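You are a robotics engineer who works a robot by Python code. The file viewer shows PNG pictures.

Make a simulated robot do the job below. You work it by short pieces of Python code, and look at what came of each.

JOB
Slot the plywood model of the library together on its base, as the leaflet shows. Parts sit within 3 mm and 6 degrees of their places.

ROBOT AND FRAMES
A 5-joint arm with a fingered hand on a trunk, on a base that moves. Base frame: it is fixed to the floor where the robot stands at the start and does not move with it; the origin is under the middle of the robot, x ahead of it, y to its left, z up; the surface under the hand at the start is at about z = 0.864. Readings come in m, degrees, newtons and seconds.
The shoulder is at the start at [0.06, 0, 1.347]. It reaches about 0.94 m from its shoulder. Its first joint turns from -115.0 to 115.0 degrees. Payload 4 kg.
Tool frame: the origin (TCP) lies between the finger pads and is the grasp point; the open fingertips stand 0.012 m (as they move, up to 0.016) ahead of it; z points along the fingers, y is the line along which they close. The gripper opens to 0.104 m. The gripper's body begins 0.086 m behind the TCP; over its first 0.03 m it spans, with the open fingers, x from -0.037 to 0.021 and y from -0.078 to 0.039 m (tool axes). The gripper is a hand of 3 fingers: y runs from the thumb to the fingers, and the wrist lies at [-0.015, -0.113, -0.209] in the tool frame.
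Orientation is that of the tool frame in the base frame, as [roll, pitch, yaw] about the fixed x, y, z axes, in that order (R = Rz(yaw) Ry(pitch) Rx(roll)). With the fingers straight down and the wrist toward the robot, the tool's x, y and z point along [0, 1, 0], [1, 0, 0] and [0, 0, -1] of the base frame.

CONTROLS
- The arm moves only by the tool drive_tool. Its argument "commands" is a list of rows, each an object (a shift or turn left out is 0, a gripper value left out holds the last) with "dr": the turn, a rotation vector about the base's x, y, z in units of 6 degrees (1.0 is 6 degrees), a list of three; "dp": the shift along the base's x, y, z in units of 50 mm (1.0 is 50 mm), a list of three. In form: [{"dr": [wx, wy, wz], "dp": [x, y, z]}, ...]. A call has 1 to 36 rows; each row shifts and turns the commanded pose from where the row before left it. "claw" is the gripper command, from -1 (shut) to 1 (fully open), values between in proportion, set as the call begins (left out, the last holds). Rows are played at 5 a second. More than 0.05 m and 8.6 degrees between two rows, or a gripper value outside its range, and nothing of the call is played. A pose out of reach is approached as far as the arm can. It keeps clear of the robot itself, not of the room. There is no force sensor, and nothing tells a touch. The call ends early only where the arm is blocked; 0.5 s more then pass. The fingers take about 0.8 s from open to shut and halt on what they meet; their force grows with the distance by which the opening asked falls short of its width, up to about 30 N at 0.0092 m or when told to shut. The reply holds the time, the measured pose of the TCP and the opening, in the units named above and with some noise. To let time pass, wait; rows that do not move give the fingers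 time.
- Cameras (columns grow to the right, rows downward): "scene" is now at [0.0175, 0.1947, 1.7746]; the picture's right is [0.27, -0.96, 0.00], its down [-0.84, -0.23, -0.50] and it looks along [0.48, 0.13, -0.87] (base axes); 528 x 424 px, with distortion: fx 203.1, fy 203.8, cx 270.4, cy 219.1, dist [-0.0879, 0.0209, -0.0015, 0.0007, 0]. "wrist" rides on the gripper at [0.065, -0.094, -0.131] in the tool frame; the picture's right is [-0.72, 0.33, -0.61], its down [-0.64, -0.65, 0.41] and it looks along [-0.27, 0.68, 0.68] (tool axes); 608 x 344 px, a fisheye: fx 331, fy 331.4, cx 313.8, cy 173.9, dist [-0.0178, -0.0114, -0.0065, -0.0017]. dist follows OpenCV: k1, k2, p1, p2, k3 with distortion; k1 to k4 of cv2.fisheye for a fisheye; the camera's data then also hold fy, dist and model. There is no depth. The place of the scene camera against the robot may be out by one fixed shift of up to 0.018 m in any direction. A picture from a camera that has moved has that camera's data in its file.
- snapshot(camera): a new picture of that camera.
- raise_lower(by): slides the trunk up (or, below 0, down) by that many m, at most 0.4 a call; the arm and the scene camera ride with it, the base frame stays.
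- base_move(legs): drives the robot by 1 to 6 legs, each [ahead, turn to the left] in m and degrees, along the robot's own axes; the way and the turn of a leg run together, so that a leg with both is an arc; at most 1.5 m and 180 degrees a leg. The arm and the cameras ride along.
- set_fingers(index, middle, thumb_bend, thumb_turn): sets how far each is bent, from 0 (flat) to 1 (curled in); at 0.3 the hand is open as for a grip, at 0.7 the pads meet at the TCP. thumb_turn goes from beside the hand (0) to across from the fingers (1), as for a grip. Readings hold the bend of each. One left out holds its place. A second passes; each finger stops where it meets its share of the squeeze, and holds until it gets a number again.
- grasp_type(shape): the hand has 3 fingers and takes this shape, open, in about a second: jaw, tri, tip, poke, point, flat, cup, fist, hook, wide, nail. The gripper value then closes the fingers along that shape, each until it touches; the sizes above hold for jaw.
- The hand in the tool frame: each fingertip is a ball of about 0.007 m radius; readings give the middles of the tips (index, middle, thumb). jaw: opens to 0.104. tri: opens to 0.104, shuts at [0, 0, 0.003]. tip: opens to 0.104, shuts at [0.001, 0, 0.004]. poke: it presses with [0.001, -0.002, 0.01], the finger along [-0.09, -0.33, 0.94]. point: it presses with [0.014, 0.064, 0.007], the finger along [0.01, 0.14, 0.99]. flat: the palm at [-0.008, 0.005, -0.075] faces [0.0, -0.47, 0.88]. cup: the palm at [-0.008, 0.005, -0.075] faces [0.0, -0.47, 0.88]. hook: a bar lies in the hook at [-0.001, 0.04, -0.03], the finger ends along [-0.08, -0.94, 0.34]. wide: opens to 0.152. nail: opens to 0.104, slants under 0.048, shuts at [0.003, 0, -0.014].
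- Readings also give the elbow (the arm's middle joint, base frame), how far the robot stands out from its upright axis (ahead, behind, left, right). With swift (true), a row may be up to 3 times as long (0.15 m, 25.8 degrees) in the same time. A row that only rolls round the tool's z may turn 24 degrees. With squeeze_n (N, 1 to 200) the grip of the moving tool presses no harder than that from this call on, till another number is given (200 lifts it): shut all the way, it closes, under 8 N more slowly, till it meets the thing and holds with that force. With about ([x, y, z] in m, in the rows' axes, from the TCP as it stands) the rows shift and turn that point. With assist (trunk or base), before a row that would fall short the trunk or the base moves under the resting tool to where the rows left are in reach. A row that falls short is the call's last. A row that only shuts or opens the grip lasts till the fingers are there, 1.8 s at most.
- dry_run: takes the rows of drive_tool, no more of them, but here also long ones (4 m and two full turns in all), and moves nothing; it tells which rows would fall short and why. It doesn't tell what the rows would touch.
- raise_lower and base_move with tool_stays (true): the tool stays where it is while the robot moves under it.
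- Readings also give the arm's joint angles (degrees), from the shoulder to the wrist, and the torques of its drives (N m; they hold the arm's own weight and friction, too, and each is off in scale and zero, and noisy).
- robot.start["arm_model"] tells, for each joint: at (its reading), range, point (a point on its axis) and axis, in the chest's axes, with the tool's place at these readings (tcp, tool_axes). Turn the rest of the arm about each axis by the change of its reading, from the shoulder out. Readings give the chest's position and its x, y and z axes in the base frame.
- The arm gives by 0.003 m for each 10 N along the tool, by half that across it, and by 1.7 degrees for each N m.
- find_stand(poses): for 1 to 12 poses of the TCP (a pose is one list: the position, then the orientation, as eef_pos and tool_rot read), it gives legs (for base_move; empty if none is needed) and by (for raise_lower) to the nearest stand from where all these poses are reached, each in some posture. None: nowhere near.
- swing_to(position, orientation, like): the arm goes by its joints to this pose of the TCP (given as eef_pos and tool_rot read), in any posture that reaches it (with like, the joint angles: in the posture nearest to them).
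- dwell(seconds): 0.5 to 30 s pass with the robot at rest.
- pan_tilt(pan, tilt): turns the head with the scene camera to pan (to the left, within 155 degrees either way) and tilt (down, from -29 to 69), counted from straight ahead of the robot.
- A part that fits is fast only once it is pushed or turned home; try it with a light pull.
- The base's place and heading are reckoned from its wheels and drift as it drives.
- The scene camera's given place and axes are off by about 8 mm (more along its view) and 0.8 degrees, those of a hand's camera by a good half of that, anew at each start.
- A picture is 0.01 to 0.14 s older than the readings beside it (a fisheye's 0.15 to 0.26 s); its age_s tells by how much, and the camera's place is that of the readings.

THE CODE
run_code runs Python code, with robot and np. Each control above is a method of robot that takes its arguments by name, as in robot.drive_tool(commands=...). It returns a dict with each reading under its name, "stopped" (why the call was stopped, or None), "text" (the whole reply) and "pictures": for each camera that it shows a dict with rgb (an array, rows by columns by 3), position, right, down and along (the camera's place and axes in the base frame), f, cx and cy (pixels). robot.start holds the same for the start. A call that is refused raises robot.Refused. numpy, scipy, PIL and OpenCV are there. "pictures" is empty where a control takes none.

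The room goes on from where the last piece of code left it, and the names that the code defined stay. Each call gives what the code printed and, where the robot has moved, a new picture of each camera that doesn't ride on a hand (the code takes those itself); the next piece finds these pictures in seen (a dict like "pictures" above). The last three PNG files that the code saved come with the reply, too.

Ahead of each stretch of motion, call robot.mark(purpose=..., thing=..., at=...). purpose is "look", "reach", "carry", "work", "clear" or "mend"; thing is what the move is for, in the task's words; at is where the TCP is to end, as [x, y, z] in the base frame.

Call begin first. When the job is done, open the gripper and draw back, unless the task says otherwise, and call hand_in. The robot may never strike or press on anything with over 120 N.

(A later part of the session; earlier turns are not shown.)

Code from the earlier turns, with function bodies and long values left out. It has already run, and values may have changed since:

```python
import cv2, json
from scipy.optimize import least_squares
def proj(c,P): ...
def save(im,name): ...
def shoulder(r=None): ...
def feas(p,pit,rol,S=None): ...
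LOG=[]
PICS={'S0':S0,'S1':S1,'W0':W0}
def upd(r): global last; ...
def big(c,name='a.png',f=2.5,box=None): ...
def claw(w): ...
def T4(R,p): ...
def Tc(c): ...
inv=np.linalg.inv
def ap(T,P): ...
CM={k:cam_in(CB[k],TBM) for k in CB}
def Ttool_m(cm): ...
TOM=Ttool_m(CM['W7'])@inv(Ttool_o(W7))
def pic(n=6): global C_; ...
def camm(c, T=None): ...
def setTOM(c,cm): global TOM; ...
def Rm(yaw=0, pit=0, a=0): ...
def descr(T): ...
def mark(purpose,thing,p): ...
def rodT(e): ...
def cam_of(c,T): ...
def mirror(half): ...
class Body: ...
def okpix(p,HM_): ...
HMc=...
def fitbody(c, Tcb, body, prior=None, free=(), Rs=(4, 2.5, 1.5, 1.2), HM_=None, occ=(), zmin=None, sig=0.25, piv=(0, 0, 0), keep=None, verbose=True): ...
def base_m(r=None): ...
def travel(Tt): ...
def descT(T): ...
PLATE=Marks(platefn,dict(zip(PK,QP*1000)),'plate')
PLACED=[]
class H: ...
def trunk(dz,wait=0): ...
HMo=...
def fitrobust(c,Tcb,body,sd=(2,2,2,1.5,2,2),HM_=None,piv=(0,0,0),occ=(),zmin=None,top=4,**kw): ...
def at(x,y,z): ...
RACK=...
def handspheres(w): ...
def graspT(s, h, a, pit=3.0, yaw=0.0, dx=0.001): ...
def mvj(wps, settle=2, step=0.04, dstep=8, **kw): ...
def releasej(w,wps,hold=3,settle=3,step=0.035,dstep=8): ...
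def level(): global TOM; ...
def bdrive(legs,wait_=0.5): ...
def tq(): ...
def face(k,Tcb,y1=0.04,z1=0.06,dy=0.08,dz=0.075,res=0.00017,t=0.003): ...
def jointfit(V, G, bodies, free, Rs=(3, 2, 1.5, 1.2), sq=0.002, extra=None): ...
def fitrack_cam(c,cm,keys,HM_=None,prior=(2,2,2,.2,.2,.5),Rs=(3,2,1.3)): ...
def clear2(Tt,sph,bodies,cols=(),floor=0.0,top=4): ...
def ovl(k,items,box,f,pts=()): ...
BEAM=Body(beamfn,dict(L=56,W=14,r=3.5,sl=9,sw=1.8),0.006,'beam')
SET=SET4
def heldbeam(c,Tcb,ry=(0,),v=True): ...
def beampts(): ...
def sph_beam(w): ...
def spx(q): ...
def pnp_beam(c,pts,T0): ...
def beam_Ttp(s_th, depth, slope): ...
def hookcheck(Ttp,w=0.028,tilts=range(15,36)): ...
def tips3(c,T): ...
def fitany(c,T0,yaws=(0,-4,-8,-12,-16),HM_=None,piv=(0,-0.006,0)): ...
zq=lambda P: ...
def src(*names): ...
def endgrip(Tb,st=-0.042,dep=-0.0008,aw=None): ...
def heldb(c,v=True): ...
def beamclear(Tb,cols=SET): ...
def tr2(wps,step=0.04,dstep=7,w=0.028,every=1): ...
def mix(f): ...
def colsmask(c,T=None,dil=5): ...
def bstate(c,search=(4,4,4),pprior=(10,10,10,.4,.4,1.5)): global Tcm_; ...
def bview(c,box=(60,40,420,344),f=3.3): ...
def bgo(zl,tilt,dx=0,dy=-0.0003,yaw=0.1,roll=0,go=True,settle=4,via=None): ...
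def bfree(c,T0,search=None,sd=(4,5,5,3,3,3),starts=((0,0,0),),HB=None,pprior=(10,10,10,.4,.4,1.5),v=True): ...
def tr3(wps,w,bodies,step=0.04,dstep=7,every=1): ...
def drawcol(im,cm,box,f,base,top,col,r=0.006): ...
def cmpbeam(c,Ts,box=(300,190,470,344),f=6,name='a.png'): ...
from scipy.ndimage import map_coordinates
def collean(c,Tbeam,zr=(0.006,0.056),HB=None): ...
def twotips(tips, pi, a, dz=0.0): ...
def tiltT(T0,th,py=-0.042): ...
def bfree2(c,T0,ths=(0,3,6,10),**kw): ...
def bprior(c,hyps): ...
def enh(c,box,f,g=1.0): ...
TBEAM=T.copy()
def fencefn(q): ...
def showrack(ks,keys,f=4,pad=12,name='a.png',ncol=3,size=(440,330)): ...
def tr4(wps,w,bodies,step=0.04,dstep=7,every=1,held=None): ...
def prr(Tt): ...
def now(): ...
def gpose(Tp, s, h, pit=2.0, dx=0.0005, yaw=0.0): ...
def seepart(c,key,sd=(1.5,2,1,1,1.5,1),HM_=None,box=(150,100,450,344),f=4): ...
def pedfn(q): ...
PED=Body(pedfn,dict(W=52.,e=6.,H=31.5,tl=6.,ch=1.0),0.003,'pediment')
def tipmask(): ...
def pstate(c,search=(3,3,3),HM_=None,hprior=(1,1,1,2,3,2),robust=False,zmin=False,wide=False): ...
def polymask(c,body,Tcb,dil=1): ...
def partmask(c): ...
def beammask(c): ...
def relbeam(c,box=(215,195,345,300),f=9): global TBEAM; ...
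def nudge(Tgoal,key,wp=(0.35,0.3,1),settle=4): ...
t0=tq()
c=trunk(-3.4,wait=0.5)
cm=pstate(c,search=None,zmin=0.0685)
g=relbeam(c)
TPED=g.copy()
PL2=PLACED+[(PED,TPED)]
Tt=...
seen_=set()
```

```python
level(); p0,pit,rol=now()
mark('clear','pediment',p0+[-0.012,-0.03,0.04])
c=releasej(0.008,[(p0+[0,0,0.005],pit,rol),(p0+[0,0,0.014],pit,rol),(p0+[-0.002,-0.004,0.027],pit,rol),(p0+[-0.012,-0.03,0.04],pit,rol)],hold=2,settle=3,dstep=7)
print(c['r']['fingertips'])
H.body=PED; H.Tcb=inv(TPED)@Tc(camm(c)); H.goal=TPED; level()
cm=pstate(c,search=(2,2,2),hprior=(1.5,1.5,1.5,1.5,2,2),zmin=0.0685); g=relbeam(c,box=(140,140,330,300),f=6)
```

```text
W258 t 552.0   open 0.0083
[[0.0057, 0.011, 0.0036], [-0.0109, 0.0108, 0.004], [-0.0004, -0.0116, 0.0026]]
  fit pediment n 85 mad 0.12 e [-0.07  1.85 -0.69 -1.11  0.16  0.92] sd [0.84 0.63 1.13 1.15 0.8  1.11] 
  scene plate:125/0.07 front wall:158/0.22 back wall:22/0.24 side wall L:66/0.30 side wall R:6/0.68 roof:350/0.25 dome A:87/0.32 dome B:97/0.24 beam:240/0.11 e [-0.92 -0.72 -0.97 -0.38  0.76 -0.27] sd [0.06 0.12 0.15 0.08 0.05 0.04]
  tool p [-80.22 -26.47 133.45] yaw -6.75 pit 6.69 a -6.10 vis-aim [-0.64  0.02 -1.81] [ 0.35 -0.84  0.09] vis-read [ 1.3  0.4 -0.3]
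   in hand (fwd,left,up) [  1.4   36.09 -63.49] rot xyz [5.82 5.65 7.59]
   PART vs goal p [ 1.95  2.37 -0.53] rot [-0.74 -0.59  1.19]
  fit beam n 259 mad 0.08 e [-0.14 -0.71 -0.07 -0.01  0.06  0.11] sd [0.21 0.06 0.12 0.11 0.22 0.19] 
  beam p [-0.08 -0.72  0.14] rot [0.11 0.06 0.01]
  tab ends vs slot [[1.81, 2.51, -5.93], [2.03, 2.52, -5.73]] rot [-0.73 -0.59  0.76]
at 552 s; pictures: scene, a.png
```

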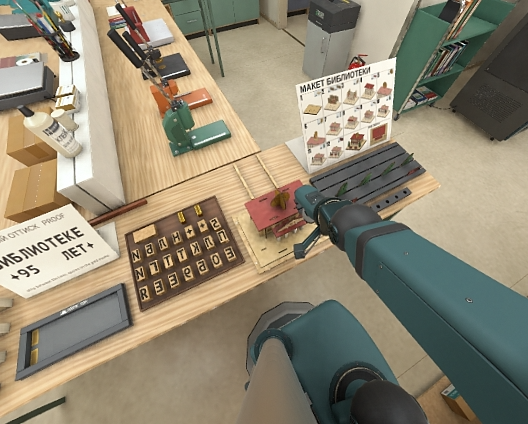

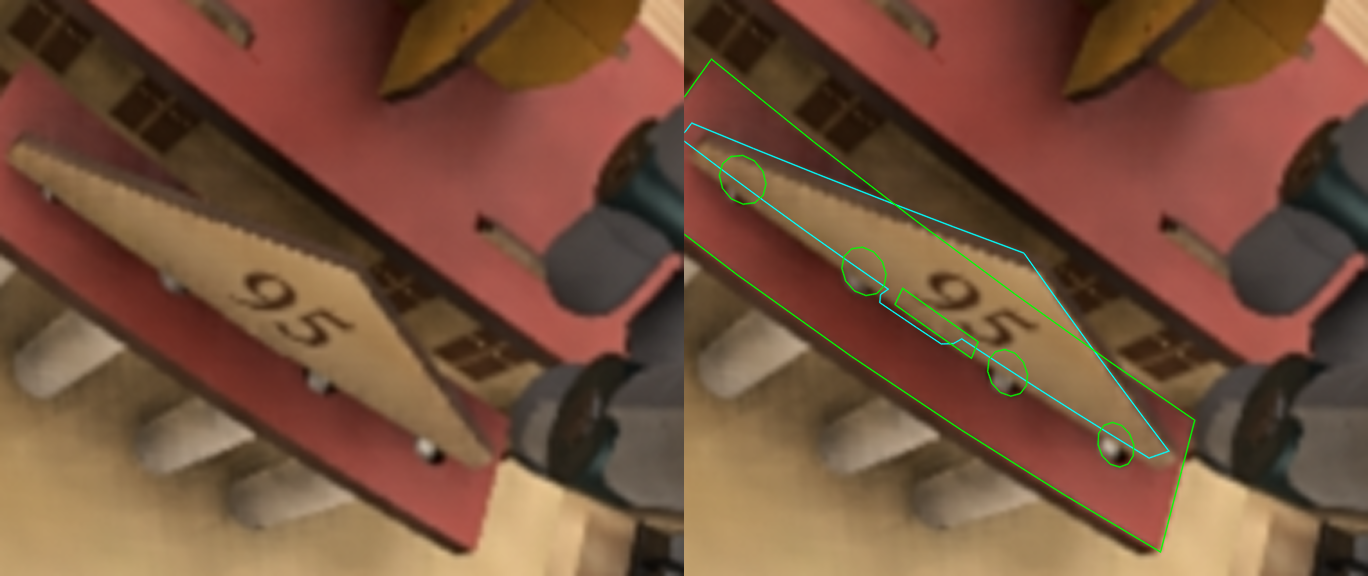

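```python
T=Tc(CM[c['name']]); H.Tcb,H.o,_=fitrobust(c,inv(at(0,-0.0007,0)@TPED)@T,PED,sd=(0.7,0.7,0.5,0.7,3,1.5),HM_=HMo|HMc,zmin=-0.0005); H.T=T@inv(H.Tcb); print(descT(H.T)); g=relbeam(c,box=(140,140,330,300),f=6)
TPED=H.T.copy(); TBEAM=at(0,-0.0007,0)@TBEAM; PLACED[-1]=(BEAM,TBEAM); PLACED.append((PED,TPED)); RACK.pop('PED'); H.body=None
```

```text
fit pediment n 193 mad 0.13 e [ 0.16 -0.1  -0.26  0.03  0.07  0.02] sd [0.23 0.23 0.39 0.32 0.18 0.21] 
p [-68.98  -1.67  66.81] rot [ 0.19 -0.64  1.64]
  fit beam n 261 mad 0.08 e [-0.16 -0.72 -0.08 -0.    0.03  0.09] sd [0.21 0.06 0.12 0.11 0.21 0.2 ] 
  beam p [-0.08 -0.72  0.16] rot [0.09 0.03 0.  ]
  tab ends vs slot [[0.37, -0.46, -6.12], [0.91, -0.45, -6.17]] rot [ 0.19 -0.64  1.93]
at 552 s; pictures: a.png
```

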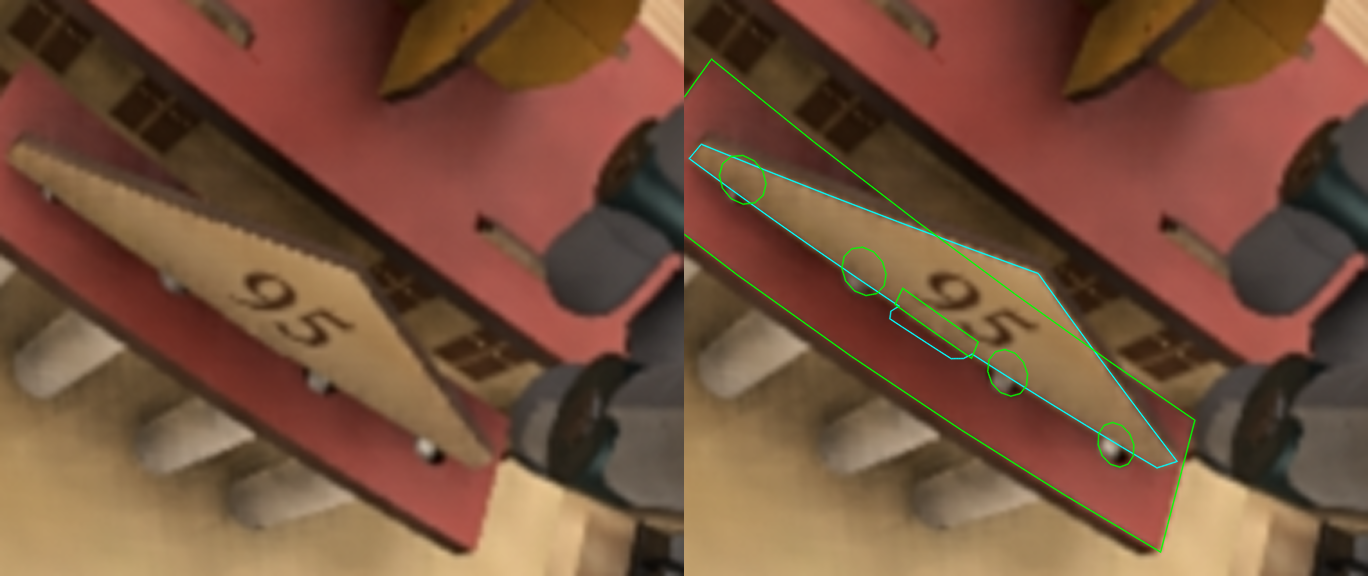

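```python
level(); TA1,TA2=RACK['TA1'][0],RACK['TA2'][0]
Tt=RACK['TA1'][1]@graspT(0.002,0.062,-4,24,dx=-0.004); print(descr(Tt)); s=travel(Tt)
print(base_m(),ap(TOM,shoulder()),now())
for side in (1,-1):
    Tg0=at(-0.07785,side*0.098,0)
    for h in (0.056,0.060):
        for pit in (18,24):
            Tt=Tg0@T4(Rm(0,pit,0),[0,0,0]); tp=np.array([-0.0025,0.0125,0.004]); Tt[:3,3]+=np.array([0.0075,0,h])-Tt[:3,:3]@tp
            print(side,h,pit,clear2(Tt,handspheres(0.010),PLACED,SET,top=2),clear2(Tt,handspheres(0.020),PLACED,SET,top=1))
```

```text
p [ -26.   -228.19   62.25] yaw -0.00 pit 21.88 a -4.32
travel 0.2776 wrist radial 0.282 azimuth -4.03
(np.float64(-0.49731226497872727), np.float64(0.12993031326867027), np.float64(-88.94194862308115)) [-0.4962  0.0699  0.1818] (array([-0.0802, -0.0265,  0.1335]), np.float64(6.415065610253876), np.float64(-9.448113084301053))
1 0.056 18 [(2.2, 'roof', 'middle'), (9.4, 'side wall L', 'middle')] [(-0.4, 'roof', 'middle')]
1 0.056 24 [(5.8, 'roof', 'middle'), (11.5, 'side wall L', 'middle')] [(3.3, 'roof', 'middle')]
1 0.06 18 [(3.8, 'roof', 'middle'), (10.3, 'side wall L', 'middle')] [(0.8, 'roof', 'middle')]
1 0.06 24 [(7.0, 'roof', 'middle'), (12.5, 'side wall L', 'middle')] [(3.9, 'roof', 'middle')]
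-1 0.056 18 [(2.2, 'roof', 'index'), (8.9, 'side wall R', 'index')] [(-0.4, 'roof', 'index')]
-1 0.056 24 [(5.8, 'roof', 'index'), (11.3, 'side wall R', 'index')] [(3.3, 'roof', 'index')]
-1 0.06 18 [(3.8, 'roof', 'index'), (9.9, 'side wall R', 'index')] [(0.8, 'roof', 'index')]
-1 0.06 24 [(7.0, 'roof', 'index'), (12.2, 'side wall R', 'index')] [(3.9, 'roof', 'index')]
at 552 s; pictures: none, as the robot has not moved
```

```python
mark('reach','tree A',[-0.028,-0.228,0.062])
c=trunk(200); c=bdrive([(s,0)],wait_=0)
r=upd(robot.set_fingers(index=0.54,middle=0.54,thumb_bend=0.79)); c=pic(); print(r['time'],r['bend'],r['fingertips'],r['opening']); big(c,'b.png',2.2)
```

```text
W259 t 555.1   trunk 200 read 198.3 dJ [ 0.  -0.1 -0.1  0.2  0. ] tq [0.01, -6.96, -6.79, -0.87, 0.02]
W260 t 557.3   base [ -0.4967   0.1299 -88.9419] -> [ -0.4928  -0.148  -88.7952]
559.2 [0.54, 0.54, 0.79, 1.0] [[0.0053, 0.0287, 0.0038], [-0.0114, 0.0281, 0.0033], [0.0038, 0.0094, -0.0044]] 0.0053
at 559 s; pictures: scene, b.png
```

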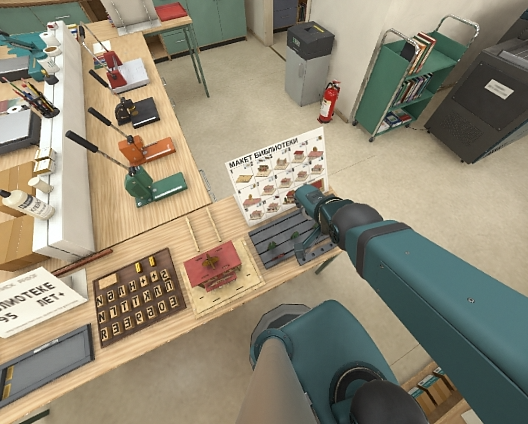

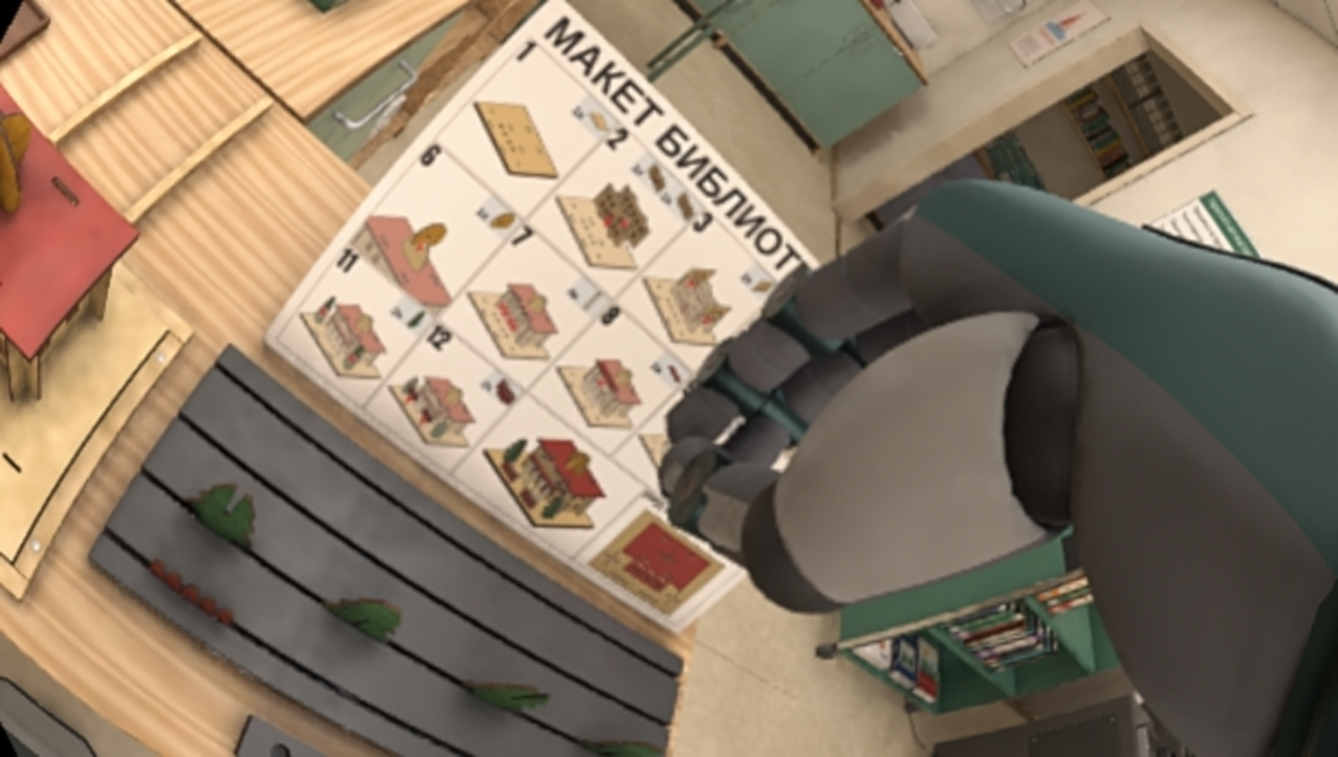

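```python
level(); cm=fitrack_cam(c,camm(c),['TA1','TB1','TA2','F1'],HM_=HMo|HMc,prior=(5,5,1.5,.3,.3,.5),Rs=(4,3,2,1.3)); CM[c['name']]=cm; setTOM(c,cm); level()
save(ovl(c['name'],[(b,inv(T)@Tc(cm),(0,255,255)) for b,T in RACK.values()]+[(PLATE,Tc(cm),(0,255,0))],(0,190,300,344),4.2),'a.png')
MP=np.array([-0.0025,0.0092,0.0013])
def apose(Tp,s,h,tilt=22,dx=0.0015):
    # pitched pinch: tool point MP on the plate at (dx,s,h), tool x in the plate's plane
    Ti=inv(TOM); So=shoulder(); ko=ap(Ti@Tp,[dx,s,h]); Rp=(Ti@Tp)[:3,:3]
    def pose(x):
        p=ko.copy()
        for _ in range(6): R=feas(p,x[0],x[1],So); p=ko-R@MP
        return p,feas(p,x[0],x[1],So)
    nt=np.array([0,np.cos(np.radians(tilt)),np.sin(np.radians(tilt))])
    s_=least_squares(lambda x:np.degrees((Rp.T@pose(x)[1]@nt)[1:]),[tilt,0]); p,R=pose(s_.x); T=TOM@T4(R,p); print(descr(T),'pit,rol',s_.x.round(1),'roll in plate %.1f'%np.degrees(np.arcsin((Rp.T@R)[2,0]))); return T[:3,3],s_.x[0],s_.x[1],T
pg,pitg,rolg,Tg_=apose(RACK['TA1'][1],0.0,0.058)
print((ap(inv(RACK['TA1'][1])@Tg_,[[0.006,0.026,0.004],[-0.011,0.026,0.004],[0,-0.028,0.003],[0.006,0.0155,0.004],[-0.011,0.0155,0.004],[0.002,0.003,-0.0013]])*1e3).round(1).tolist())
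p0,pit,rol=now()
wps=[([-0.055,-0.275,0.235],pit+(pitg-pit)*0.3,rol*0.6+rolg*0.4,0.048),([-0.036,-0.238,0.135],pit+(pitg-pit)*0.9,rolg,0.045),(pg+[0,0,0.035],pitg,rolg),(pg+[0,0,0.012],pitg,rolg),(pg,pitg,rolg)]
rows=tr4(wps,0.036,list(RACK.values())+PLACED)
```

```text
rack tree A1:38/0.22 tree B1:39/0.88 tree A2:37/0.40 fence 1:21/0.19 e [ 1.96  0.51 -0.88  0.12  0.03  0.21] tool p [ -73.61 -302.36  332.46] yaw -6.39 pit 5.98 a -6.47
p [ -29.76 -227.95   55.91] yaw 2.25 pit 19.76 a -6.37 pit,rol [20.1 -7.1] roll in plate -5.7
[[18.1, 8.8, 60.9], [18.1, -8.1, 62.6], [-32.4, 0.9, 42.3], [8.4, 8.4, 57.0], [8.4, -8.5, 58.7], [-5.2, 4.5, 57.6]]
0 p [ -67.41 -293.24  299.97] yaw -5.26 pit 7.40 a -6.53 wd 0.313 [(224.4, 'tree A1', 'index')] 
1 p [ -61.2  -284.12  267.49] yaw -4.16 pit 8.78 a -6.48 wd 0.301 [(190.8, 'tree A1', 'index')] 
2 p [ -55. -275.  235.] yaw -3.09 pit 10.16 a -6.41 wd 0.294 [(157.4, 'tree A1', 'index')] 
3 p [ -48.67 -262.67  201.67] yaw -1.74 pit 12.91 a -6.38 wd 0.287 [(123.3, 'tree A1', 'index')] 
4 p [ -42.33 -250.33  168.33] yaw -0.41 pit 15.65 a -6.32 wd 0.286 [(88.4, 'tree A1', 'thumb')] 
5 p [ -36. -238.  135.] yaw 0.89 pit 18.40 a -6.22 wd 0.292 [(54.4, 'tree A1', 'thumb')] 
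6 p [ -32.88 -232.97  112.95] yaw 1.57 pit 19.08 a -6.30 wd 0.300 [(35.9, 'tree A1', 'thumb')] 
7 p [ -29.76 -227.95   90.91] yaw 2.25 pit 19.76 a -6.37 wd 0.311 [(19.3, 'tree A1', 'index')] 
8 p [ -29.76 -227.95   67.91] yaw 2.25 pit 19.76 a -6.37 wd 0.321 [(8.8, 'tree A1', 'index')] 
9 p [ -29.76 -227.95   55.91] yaw 2.25 pit 19.76 a -6.37 wd 0.327 [(9.1, 'tree A1', 'middle')] 
every row is in reach
at 559 s; pictures: scene, a.png
```

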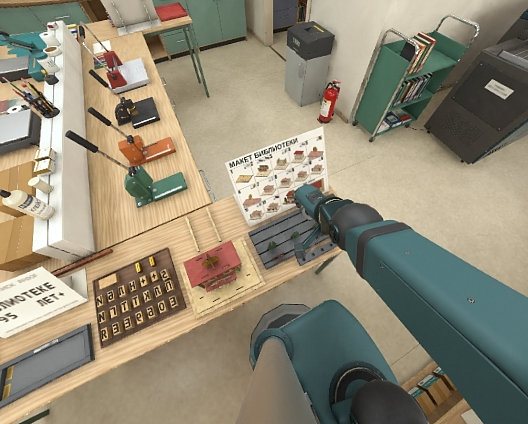

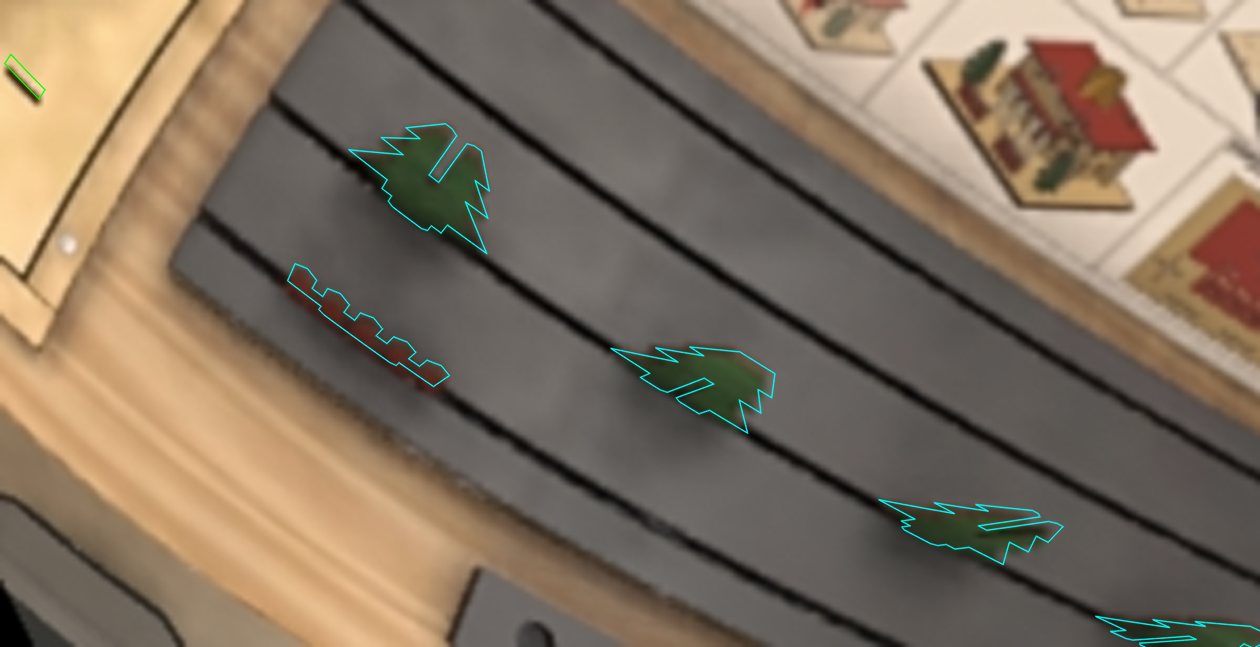

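```python
mark('reach','tree A',pg)
c=mvj(wps,settle=4,dstep=7,claw=claw(0.034))
T=seepart(c,'TA1',sd=(2,2,1.5,0.5,2,1),box=(150,100,450,344),f=4); big(c,'b.png',2.2)
```

```text
W262 t 562.1   open 0.0333 J [-84.7, 49.5, 136.5, -62.9, -7.3]
  fit tree A1 n 76 mad 0.26 e [-0.6   0.48  0.59  0.29 -0.14  0.38] sd [0.54 0.4  0.55 0.23 0.47 0.36] 
   tree A1 p [ -27.85 -226.5     0.86] rot [0.69 1.53 0.92]
  tips in part [[21.7, 2.4, 59.6], [20.4, -13.8, 62.0], [-24.2, -3.5, 44.5]] tool p [-2.19 -2.93 55.88] yaw 1.62 pit 21.19 a -7.21
at 562 s; pictures: scene, a.png, b.png
```

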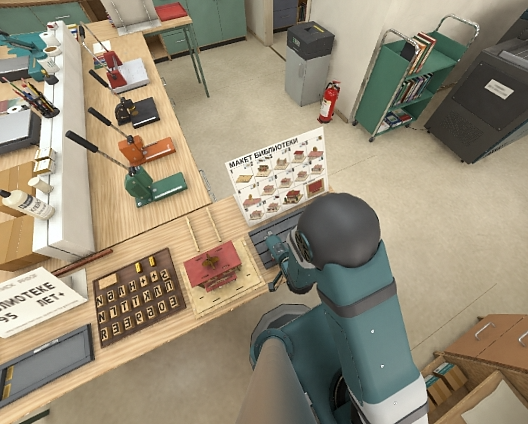

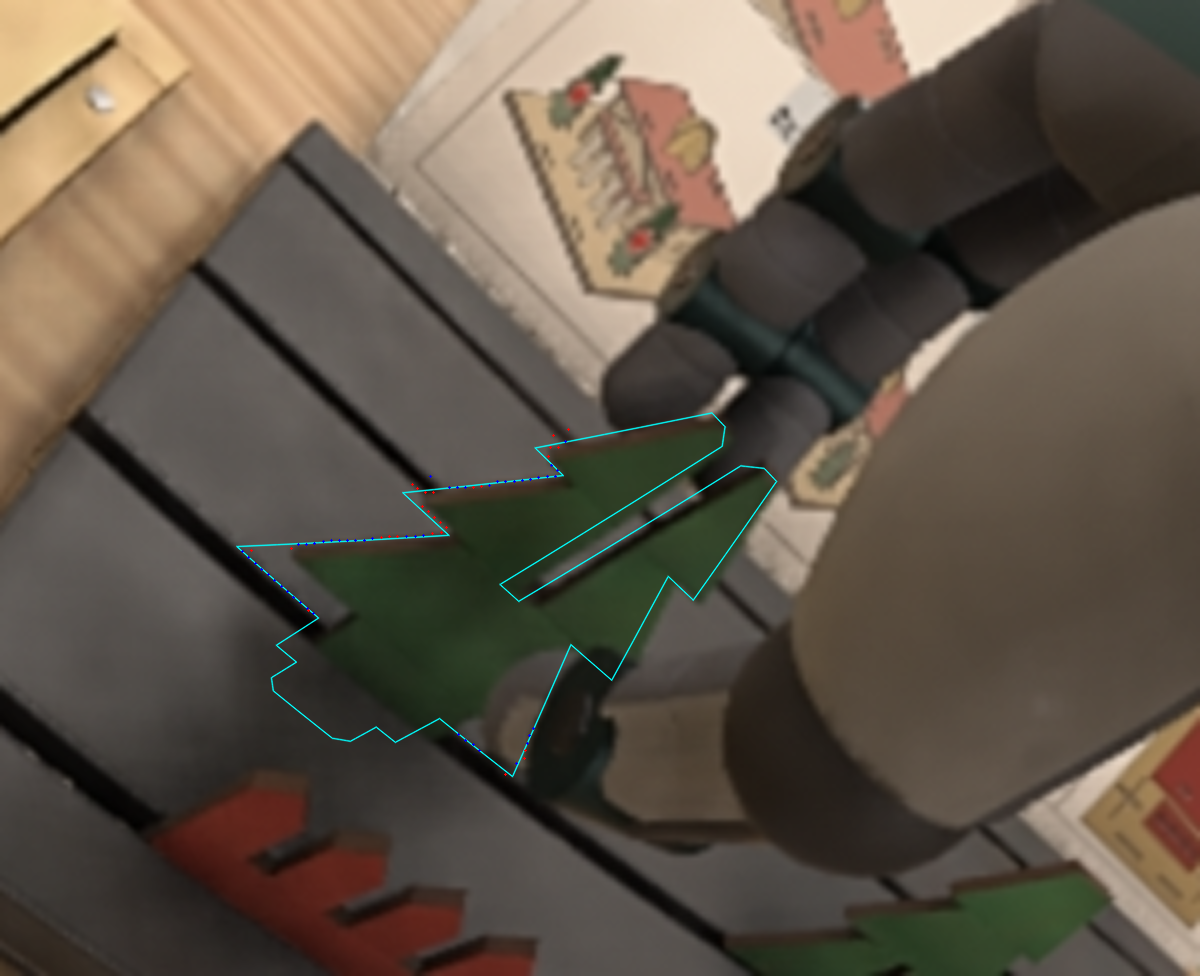

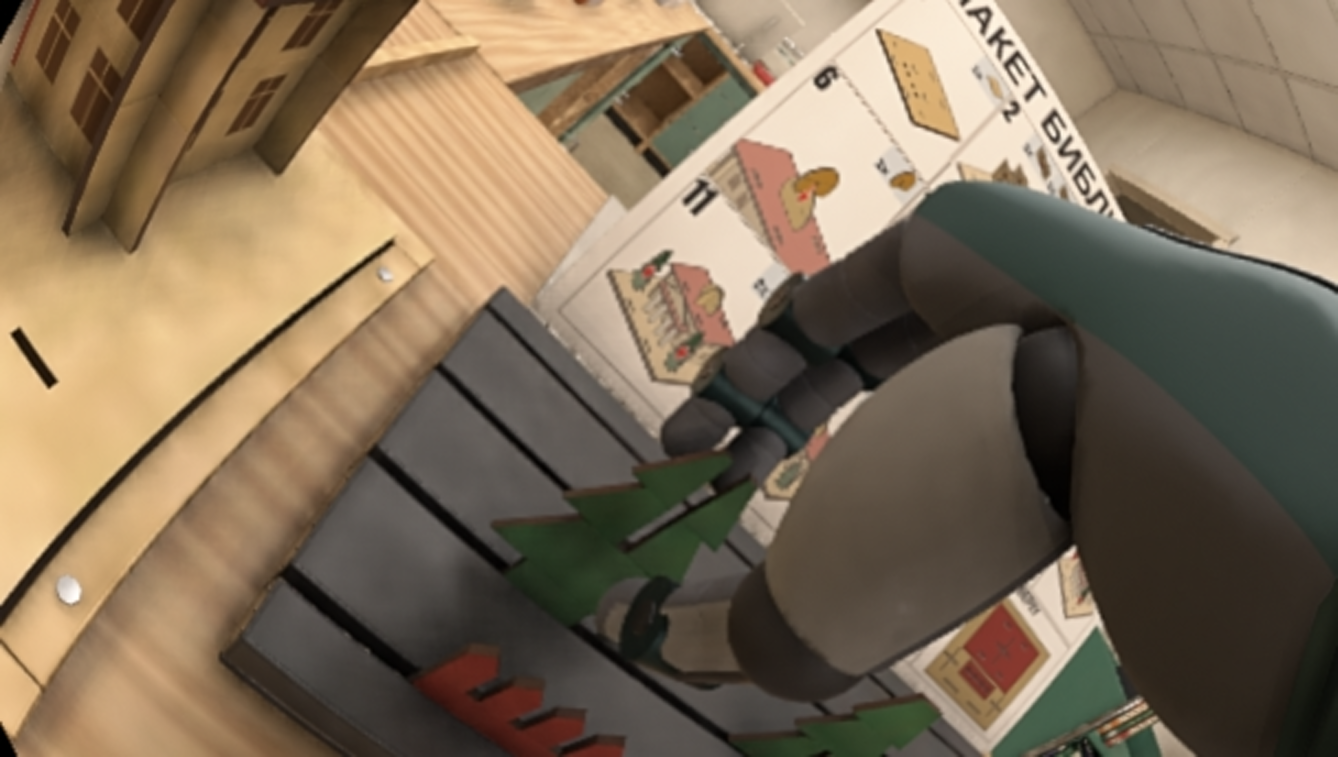

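```python
from scipy.optimize import minimize
def colimg(c,kind):
    g=c['rgb'].astype(np.float32); s=g.sum(-1)+30
    return (g[...,1]-0.7*g[...,0]-0.3*g[...,2])/s*8 if kind=='green' else (g[...,0]-g[...,1]-0.0*g[...,2])/s*3.2
def outline(body,sp=0.0012,q=None):
    o=body.geo(q)[0] if q is not None else body.geo()[0]; P=[];Tn=[]
    for a,b in zip(o,np.roll(o,-1,0)):
        L=np.linalg.norm(b-a); n=int(L/sp)
        for t in (np.arange(n)+0.5)/max(n,1):
            if min(t,1-t)*L>0.0005: P.append(a+(b-a)*t); Tn.append((b-a)/L)
    P=np.array(P); Tn=np.array(Tn); ar=np.sum(o[:,0]*np.roll(o[:,1],-1)-o[:,1]*np.roll(o[:,0],-1)); N=np.c_[Tn[:,1],-Tn[:,0]]*np.sign(ar); return P,N
def colourfit(c,Tcb,body,HM_,sd=(3,3,3,2,3,3),zmin=None,kind=None,piv=None,occ=(),nst=6,v=True):
    kind=kind or ('green' if 'tree' in body.name else 'red'); im0=np.clip(colimg(c,kind),0,0.6); piv=getattr(body,'piv',(0,0,0.03)) if piv is None else piv; pv=at(*piv)
    P,N=outline(body); k=np.ones(len(P),bool) if zmin is None else P[:,1]>zmin; P,N=P[k],N[k]
    side=np.sign(Tcb[0,3])*body.t/2; P3=np.c_[np.full(len(P),side),P]; N3=np.c_[np.zeros(len(P)),N]; pr=np.r_[np.array(sd[:3])*1e-3,np.radians(sd[3:])]
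    Tof=lambda x: inv(pv@rodT(x*pr)@inv(pv))@Tcb
    cb=cam_of(c,Tcb); ok=okpix(proj(cb,P3),HM_)
    for ob,To in occ: ok&=~ob.hides(ap(To,cb['position']),ap(To,P3),0.003)
    P3,N3=P3[ok],N3[ok]
    def sc(x,im,d):
        cb=cam_of(c,Tof(x)); a=proj(cb,P3); n=proj(cb,P3+N3*1e-4)-a; tg=proj(cb,P3+np.c_[np.zeros(len(N3)),-N3[:,2],N3[:,1]]*1e-4)-a; m=np.c_[tg[:,1],-tg[:,0]]; m*=np.sign((m*n).sum(1))[:,None]/np.linalg.norm(m,axis=1)[:,None]
        f=lambda q: map_coordinates(im,[q[:,1],q[:,0]],order=1,mode='nearest'); return -(f(a-m*d)-f(a+m*d)).mean()+0.002*(x@x)
    best=None; ims={s:cv2.GaussianBlur(im0,(0,0),s) for s in (2.5,1.2,0.6)}; rg=np.random.default_rng(0)
    for i in range(nst):
        x=np.zeros(6) if i==0 else rg.normal(size=6)*0.7
        for s,d in ((2.5,2.5),(1.2,1.5),(0.6,1.0)): r=minimize(sc,x,args=(ims[s],d),method='BFGS',options=dict(eps=2e-2,maxiter=30)); x=r.x
        if best is None or r.fun<best[0]: best=(r.fun,x)
    if v: print('  colour fit n',len(P3),'score %.3f'%-best[0],(best[1]*pr*[1e3,1e3,1e3,57.3,57.3,57.3]).round(1))
    return Tof(best[1])
# hand mask from two outlines
def polyM(pts,box=(150,100),f=4):
    m=np.zeros((344,608),np.uint8); cv2.fillPoly(m,[np.round(np.array(pts)/f+box).astype(np.int32)],1); return m>0
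HM34=polyM([(1830,-100),(1040,-20),(770,170),(655,270),(595,380),(600,425),(690,405),(740,425),(735,455),(790,470),(800,520),(790,620),(600,645),(500,655),(475,720),(520,800),(680,865),(860,890),(1200,720),(1830,976),(1830,0)])|(HMo&(np.arange(608)[None]>380))
T0=at(-0.0245,-0.2305,0.0005); cm=camm(c); Tb=colourfit(c,inv(T0)@Tc(cm),TA1,HM34,zmin=0.005)
Tb,o,_=fitbody(c,Tb,TA1,prior=(2,2,2,1,2,2),Rs=(1.5,1.2),HM_=HM34,zmin=0.005); T=Tc(cm)@inv(Tb); print(descT(T)); RACK['TA1']=(TA1,T)
print('tips in part',(ap(inv(T)@Ttool_m(cm),np.array(c['r']['fingertips']))*1e3).round(1).tolist(),'MP',(ap(inv(T)@Ttool_m(cm),MP)*1e3).round(1),descr(inv(T)@Ttool_m(cm)))
save(ovl(c['name'],[(TA1,Tb,(0,255,255))],(200,180,360,300),8,[o]),'a.png')
```

```text
colour fit n 196 score 0.323 [ 4.  -2.3 -3.2 -2.4 -1.2  0.5]
  fit tree A1 n 195 mad 0.22 e [-2.06  1.45  0.48  1.47  1.71 -0.73] sd [0.5  0.32 0.3  0.33 0.51 0.44] 
p [ -21.98 -232.64   -2.33] rot [-0.94  0.53 -0.25]
tips in part [[16.8, 7.3, 62.5], [15.9, -9.0, 64.4], [-29.2, 0.8, 48.1]] MP [ 2.  -0.7 61.2] p [-7.06  1.52 59.03] yaw 2.19 pit 20.25 a -5.45
at 562 s; pictures: a.png
```

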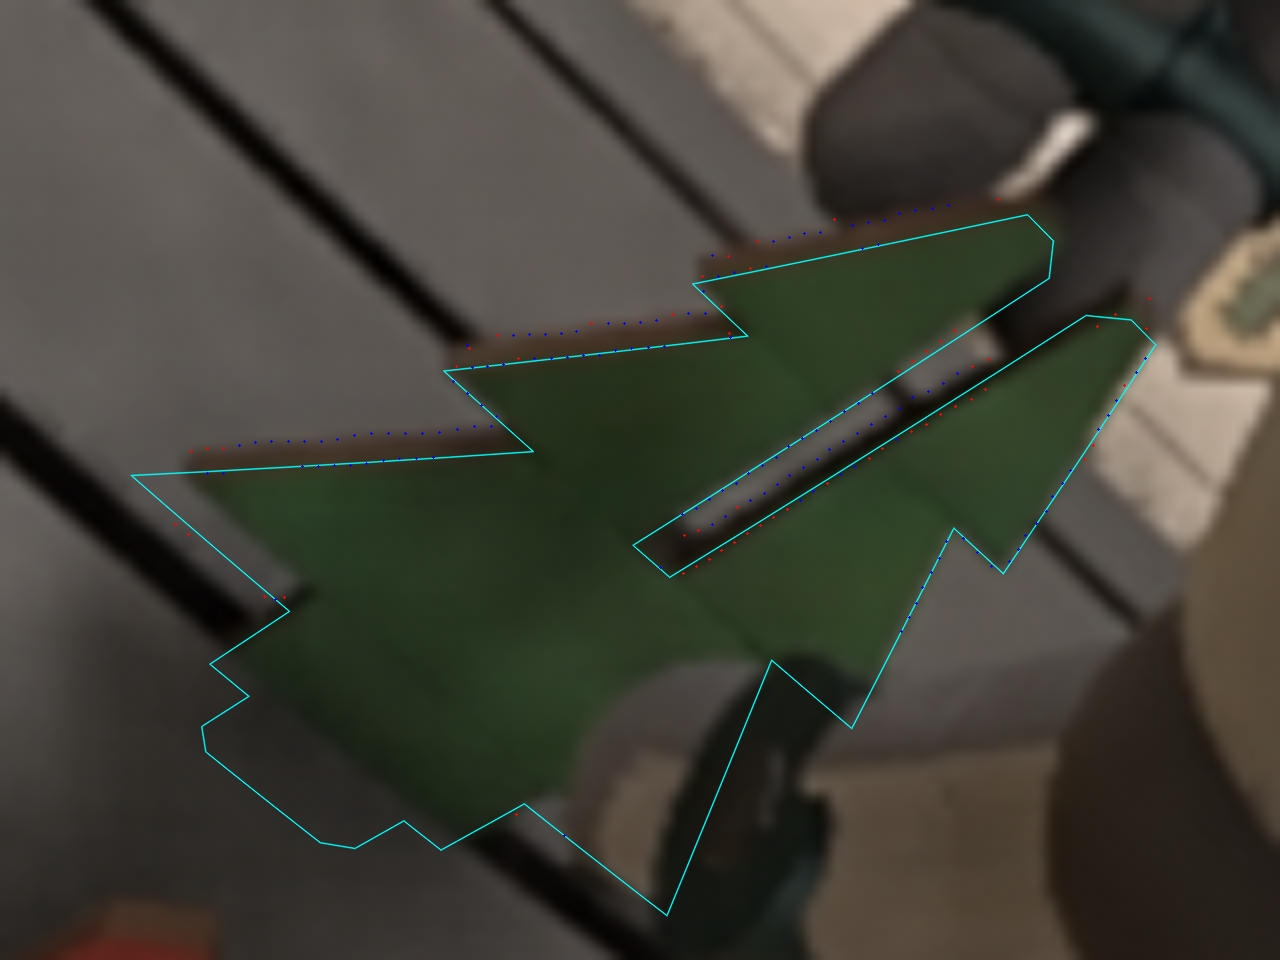

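```python
for b,_ in RACK.values():
    if 'tree' in b.name: b.q.update(z1=12.,a1=26.,b1=12.,z2=35.,a2=20.,b2=10.,z3=53.,a3=15.,b3=6.,H=73.,sz=36.)
T1=at(-0.0235,-0.2318,-0.001); T2=at(-0.0245,-0.4418,0.0)
V=[]; HB=HMo|HMc
for k,key,T_,hm in (('W262','A1',T1,HM34),('W128','A1',T1,HB),('W145','A1',T1,HB),('W44','A1',T1,HB),('W249','A2',T2,HB),('W172','A2',T2,HB),('W173','A2',T2,HB),('W59','A2',T2,HB)):
    cm_=CM[k]; b=TA1 if key=='A1' else TA2; Tb=colourfit(PICS[k],inv(T_)@Tc(cm_),b,hm,sd=(1.5,1.5,1.5,0.3,1,0.5),zmin=0.008,nst=2)
    V.append((k,T_@Tb,key,hm,0.008,0,[]))
ims=[]
for v in V:
    k=v[0]; b=TA1 if v[2]=='A1' else TA2; T_=T1 if v[2]=='A1' else T2; ims.append(face(k,inv(T_)@v[1],y1=0.035,z1=0.08,dy=0.07,dz=0.085,res=0.0002))
save(np.vstack([np.hstack(ims[:4]),np.hstack(ims[4:])]),'a.png')
```

```text
colour fit n 182 score 0.331 [ 1.7 -0.3 -0.7 -0.4  2.1  0.3]
  colour fit n 229 score 0.312 [ 2.8  2.   1.7  0.2 -0.5 -0.1]
  colour fit n 178 score 0.285 [ 2.1  0.2  2.  -0.1  0.1  0.1]
  colour fit n 229 score 0.311 [ 1.   0.2  1.6 -0.1  2.5 -0. ]
  colour fit n 229 score 0.336 [-0.1  0.2 -0.9  0.1 -1.4 -0.1]
  colour fit n 72 score 0.252 [ 0.3 -3.6  0.6  0.  -0.6  0.6]
  colour fit n 57 score 0.216 [ 1.1 -3.7  2.   0.  -0.9  0.8]
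  colour fit n 229 score 0.316 [-1.8 -1.   0.4  0.2 -0.3 -0.1]
at 562 s; pictures: a.png
```

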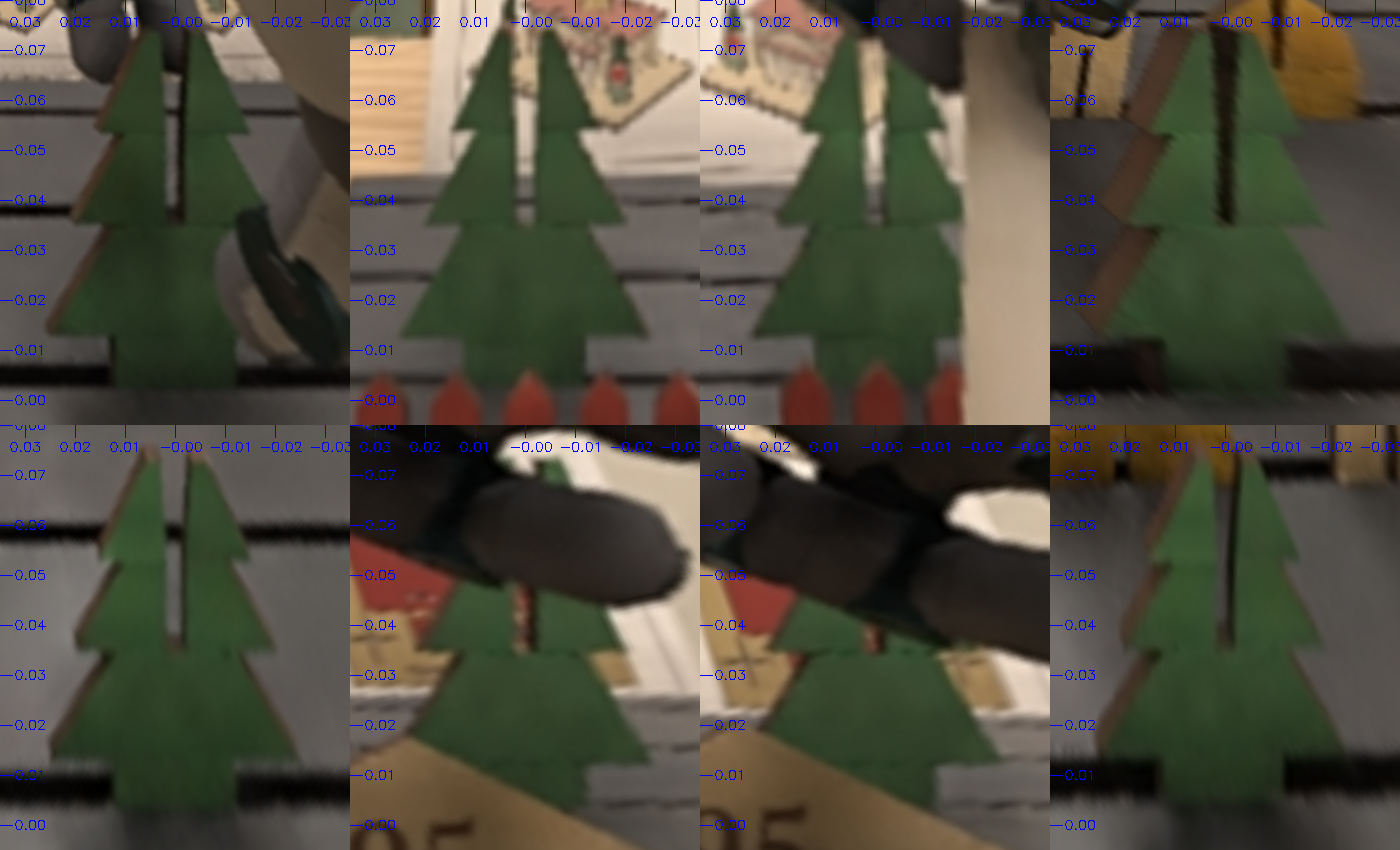

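```python
def treefn(q):
    t=[(q['w0'],0),(q['w0'],q['z1']),(q['a1'],q['z1']),(q['b1'],q['z2']),(q['a2'],q['z2']),(q['b2'],q['z3']),(q['a3'],q['z3']),(q['b3'],q['H'])]; w=q['w']; ch=q['ch']
    if q['low']: half=[(8-1.2,-q['tl']),(8,-q['tl']+2.5),(8,0)]+t+[(w+ch,q['H']),(w,q['H']-2.5),(w,q['sz'])]
    else: half=[(w,q['sz']),(w,2.5),(w+ch,0)]+t
    return mirror(half),[]
TQ=dict(w0=12.,z1=12.,a1=25.,b1=12.,z2=34.,a2=20.,b2=10.,z3=52.5,a3=15.,b3=5.5,H=72.5,sz=34.,ch=0.8,w=2.0,tl=8.)
for k in ('TA1','TA2','TB1','TB2'):
    b=Body(treefn,dict(TQ,low=k[1]=='A'),0.003,'tree '+k[1:]); b.piv=(0,0,0.056); RACK[k]=(b,RACK[k][1])
TA1,TA2,TB1_,TB2_=[RACK[k][0] for k in ('TA1','TA2','TB1','TB2')]
V2=[(v[0],v[1],v[2],v[3],0.007,3.0,[]) for v in V if v[0] not in ('W172','W173')]
G={'A1':[TA1,T1@at(0,0,0.001),(0.5,0.5,0.5,0.5,1.5,0.7)],'A2':[TA2,T2@at(0,0,0.001),(0.5,0.5,0.5,0.5,1.5,0.7)]}
out,cams,O=jointfit(V2,G,[TA1,TA2,TB1_,TB2_],['w0','a1','b1','z2','b2','z3','a3','b3','H','w','ch'],Rs=(2.5,2,1.5,1.2),sq=0.001)
TA1.q['sz']=TA2.q['sz']=TA1.q['z2']
cm=camm(c); Tb=Tc(cams[0]); Tb,o,_=fitbody(c,Tb,TA1,prior=(2,2,2,1,2,2),Rs=(1.5,1.2),HM_=HM34,zmin=0.005); T=Tc(cm)@inv(Tb); print(descT(T)); RACK['TA1']=(TA1,T); RACK['TA2']=(TA2,out['A2'])
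print('tips in part',(ap(inv(T)@Ttool_m(cm),np.array(c['r']['fingertips']))*1e3).round(1).tolist(),'MP',(ap(inv(T)@Ttool_m(cm),MP)*1e3).round(1),descr(inv(T)@Ttool_m(cm)))
save(ovl(c['name'],[(TA1,Tb,(0,255,255))],(200,180,360,300),8,[o]),'a.png')
```

```text
[('W262', 'A1', 239, 0.21), ('W128', 'A1', 148, 0.24), ('W145', 'A1', 86, 0.37), ('W44', 'A1', 312, 0.25), ('W249', 'A2', 161, 0.21), ('W59', 'A2', 155, 0.22)]
{'w0': (12.15, np.float64(0.12)), 'a1': (25.32, np.float64(0.16)), 'b1': (12.19, np.float64(0.13)), 'z2': (34.39, np.float64(0.15)), 'b2': (10.26, np.float64(0.12)), 'z3': (52.64, np.float64(0.19)), 'a3': (15.11, np.float64(0.11)), 'b3': (6.16, np.float64(0.13)), 'H': (72.55, np.float64(0.34)), 'w': (1.9, np.float64(0.03)), 'ch': (1.55, np.float64(0.43))}
  A1 p [ -23.76 -231.58    0.04] rot [ 0.24  0.08 -0.09] sd [0.48 0.47 0.48 0.1  0.11 0.19]
  A2 p [ -23.64 -441.54    1.16] rot [ 0.25 -1.05  0.2 ] sd [0.49 0.49 0.49 0.21 0.29 0.24]
  fit tree A1 n 212 mad 0.21 e [-0.01  0.07 -0.01  0.09  0.    0.05] sd [0.33 0.2  0.24 0.28 0.47 0.41] 
p [ -23.26 -232.02   -0.99] rot [-0.08  2.23  0.21]
tips in part [[16.4, 7.5, 61.6], [15.2, -8.8, 63.7], [-29.3, 1.2, 45.9]] MP [ 1.5 -0.5 60. ] p [-7.46  1.84 57.48] yaw 2.06 pit 21.91 a -6.43
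at 562 s; pictures: a.png
```

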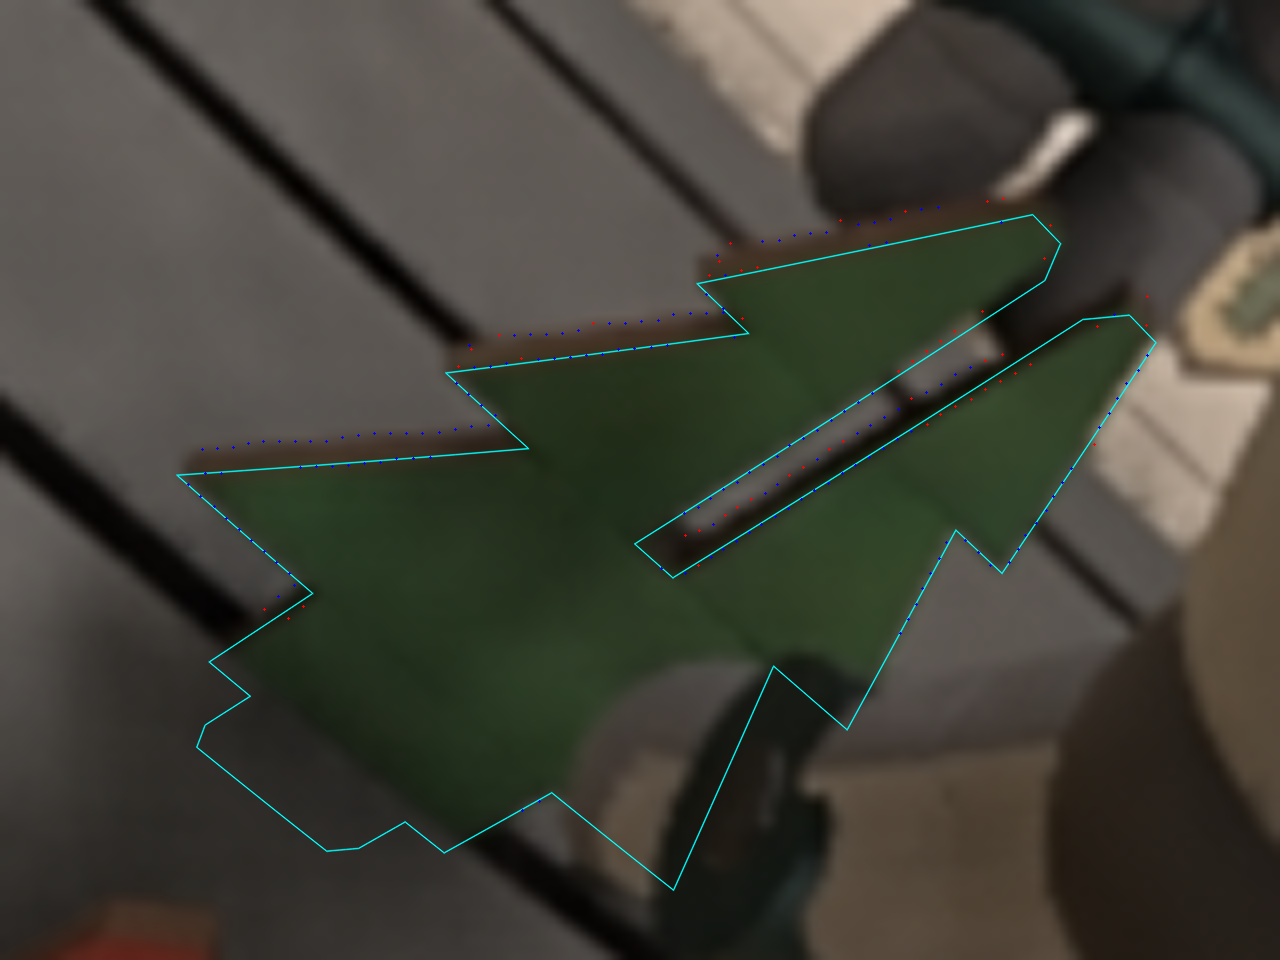

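```python
copen=c; Topen=T.copy()
r=upd(robot.set_fingers(index=0.66,middle=0.655,thumb_bend=0.76)); c=pic(); CM[c['name']]=camm(c); cshut=c; print(r['time'],r['bend'],r['fingertips'],r['opening'],tq())
big(c,'b.png',5,(170,130,410,320))
```

```text
563.4 [0.62, 0.62, 0.76, 1.0] [[0.0066, 0.0149, 0.0055], [-0.0109, 0.0157, 0.0048], [0.0034, 0.0044, -0.0003]] 0.0 [ -0.47 -14.95  -0.6   -1.06   0.1 ]
at 563 s; pictures: scene, b.png
```

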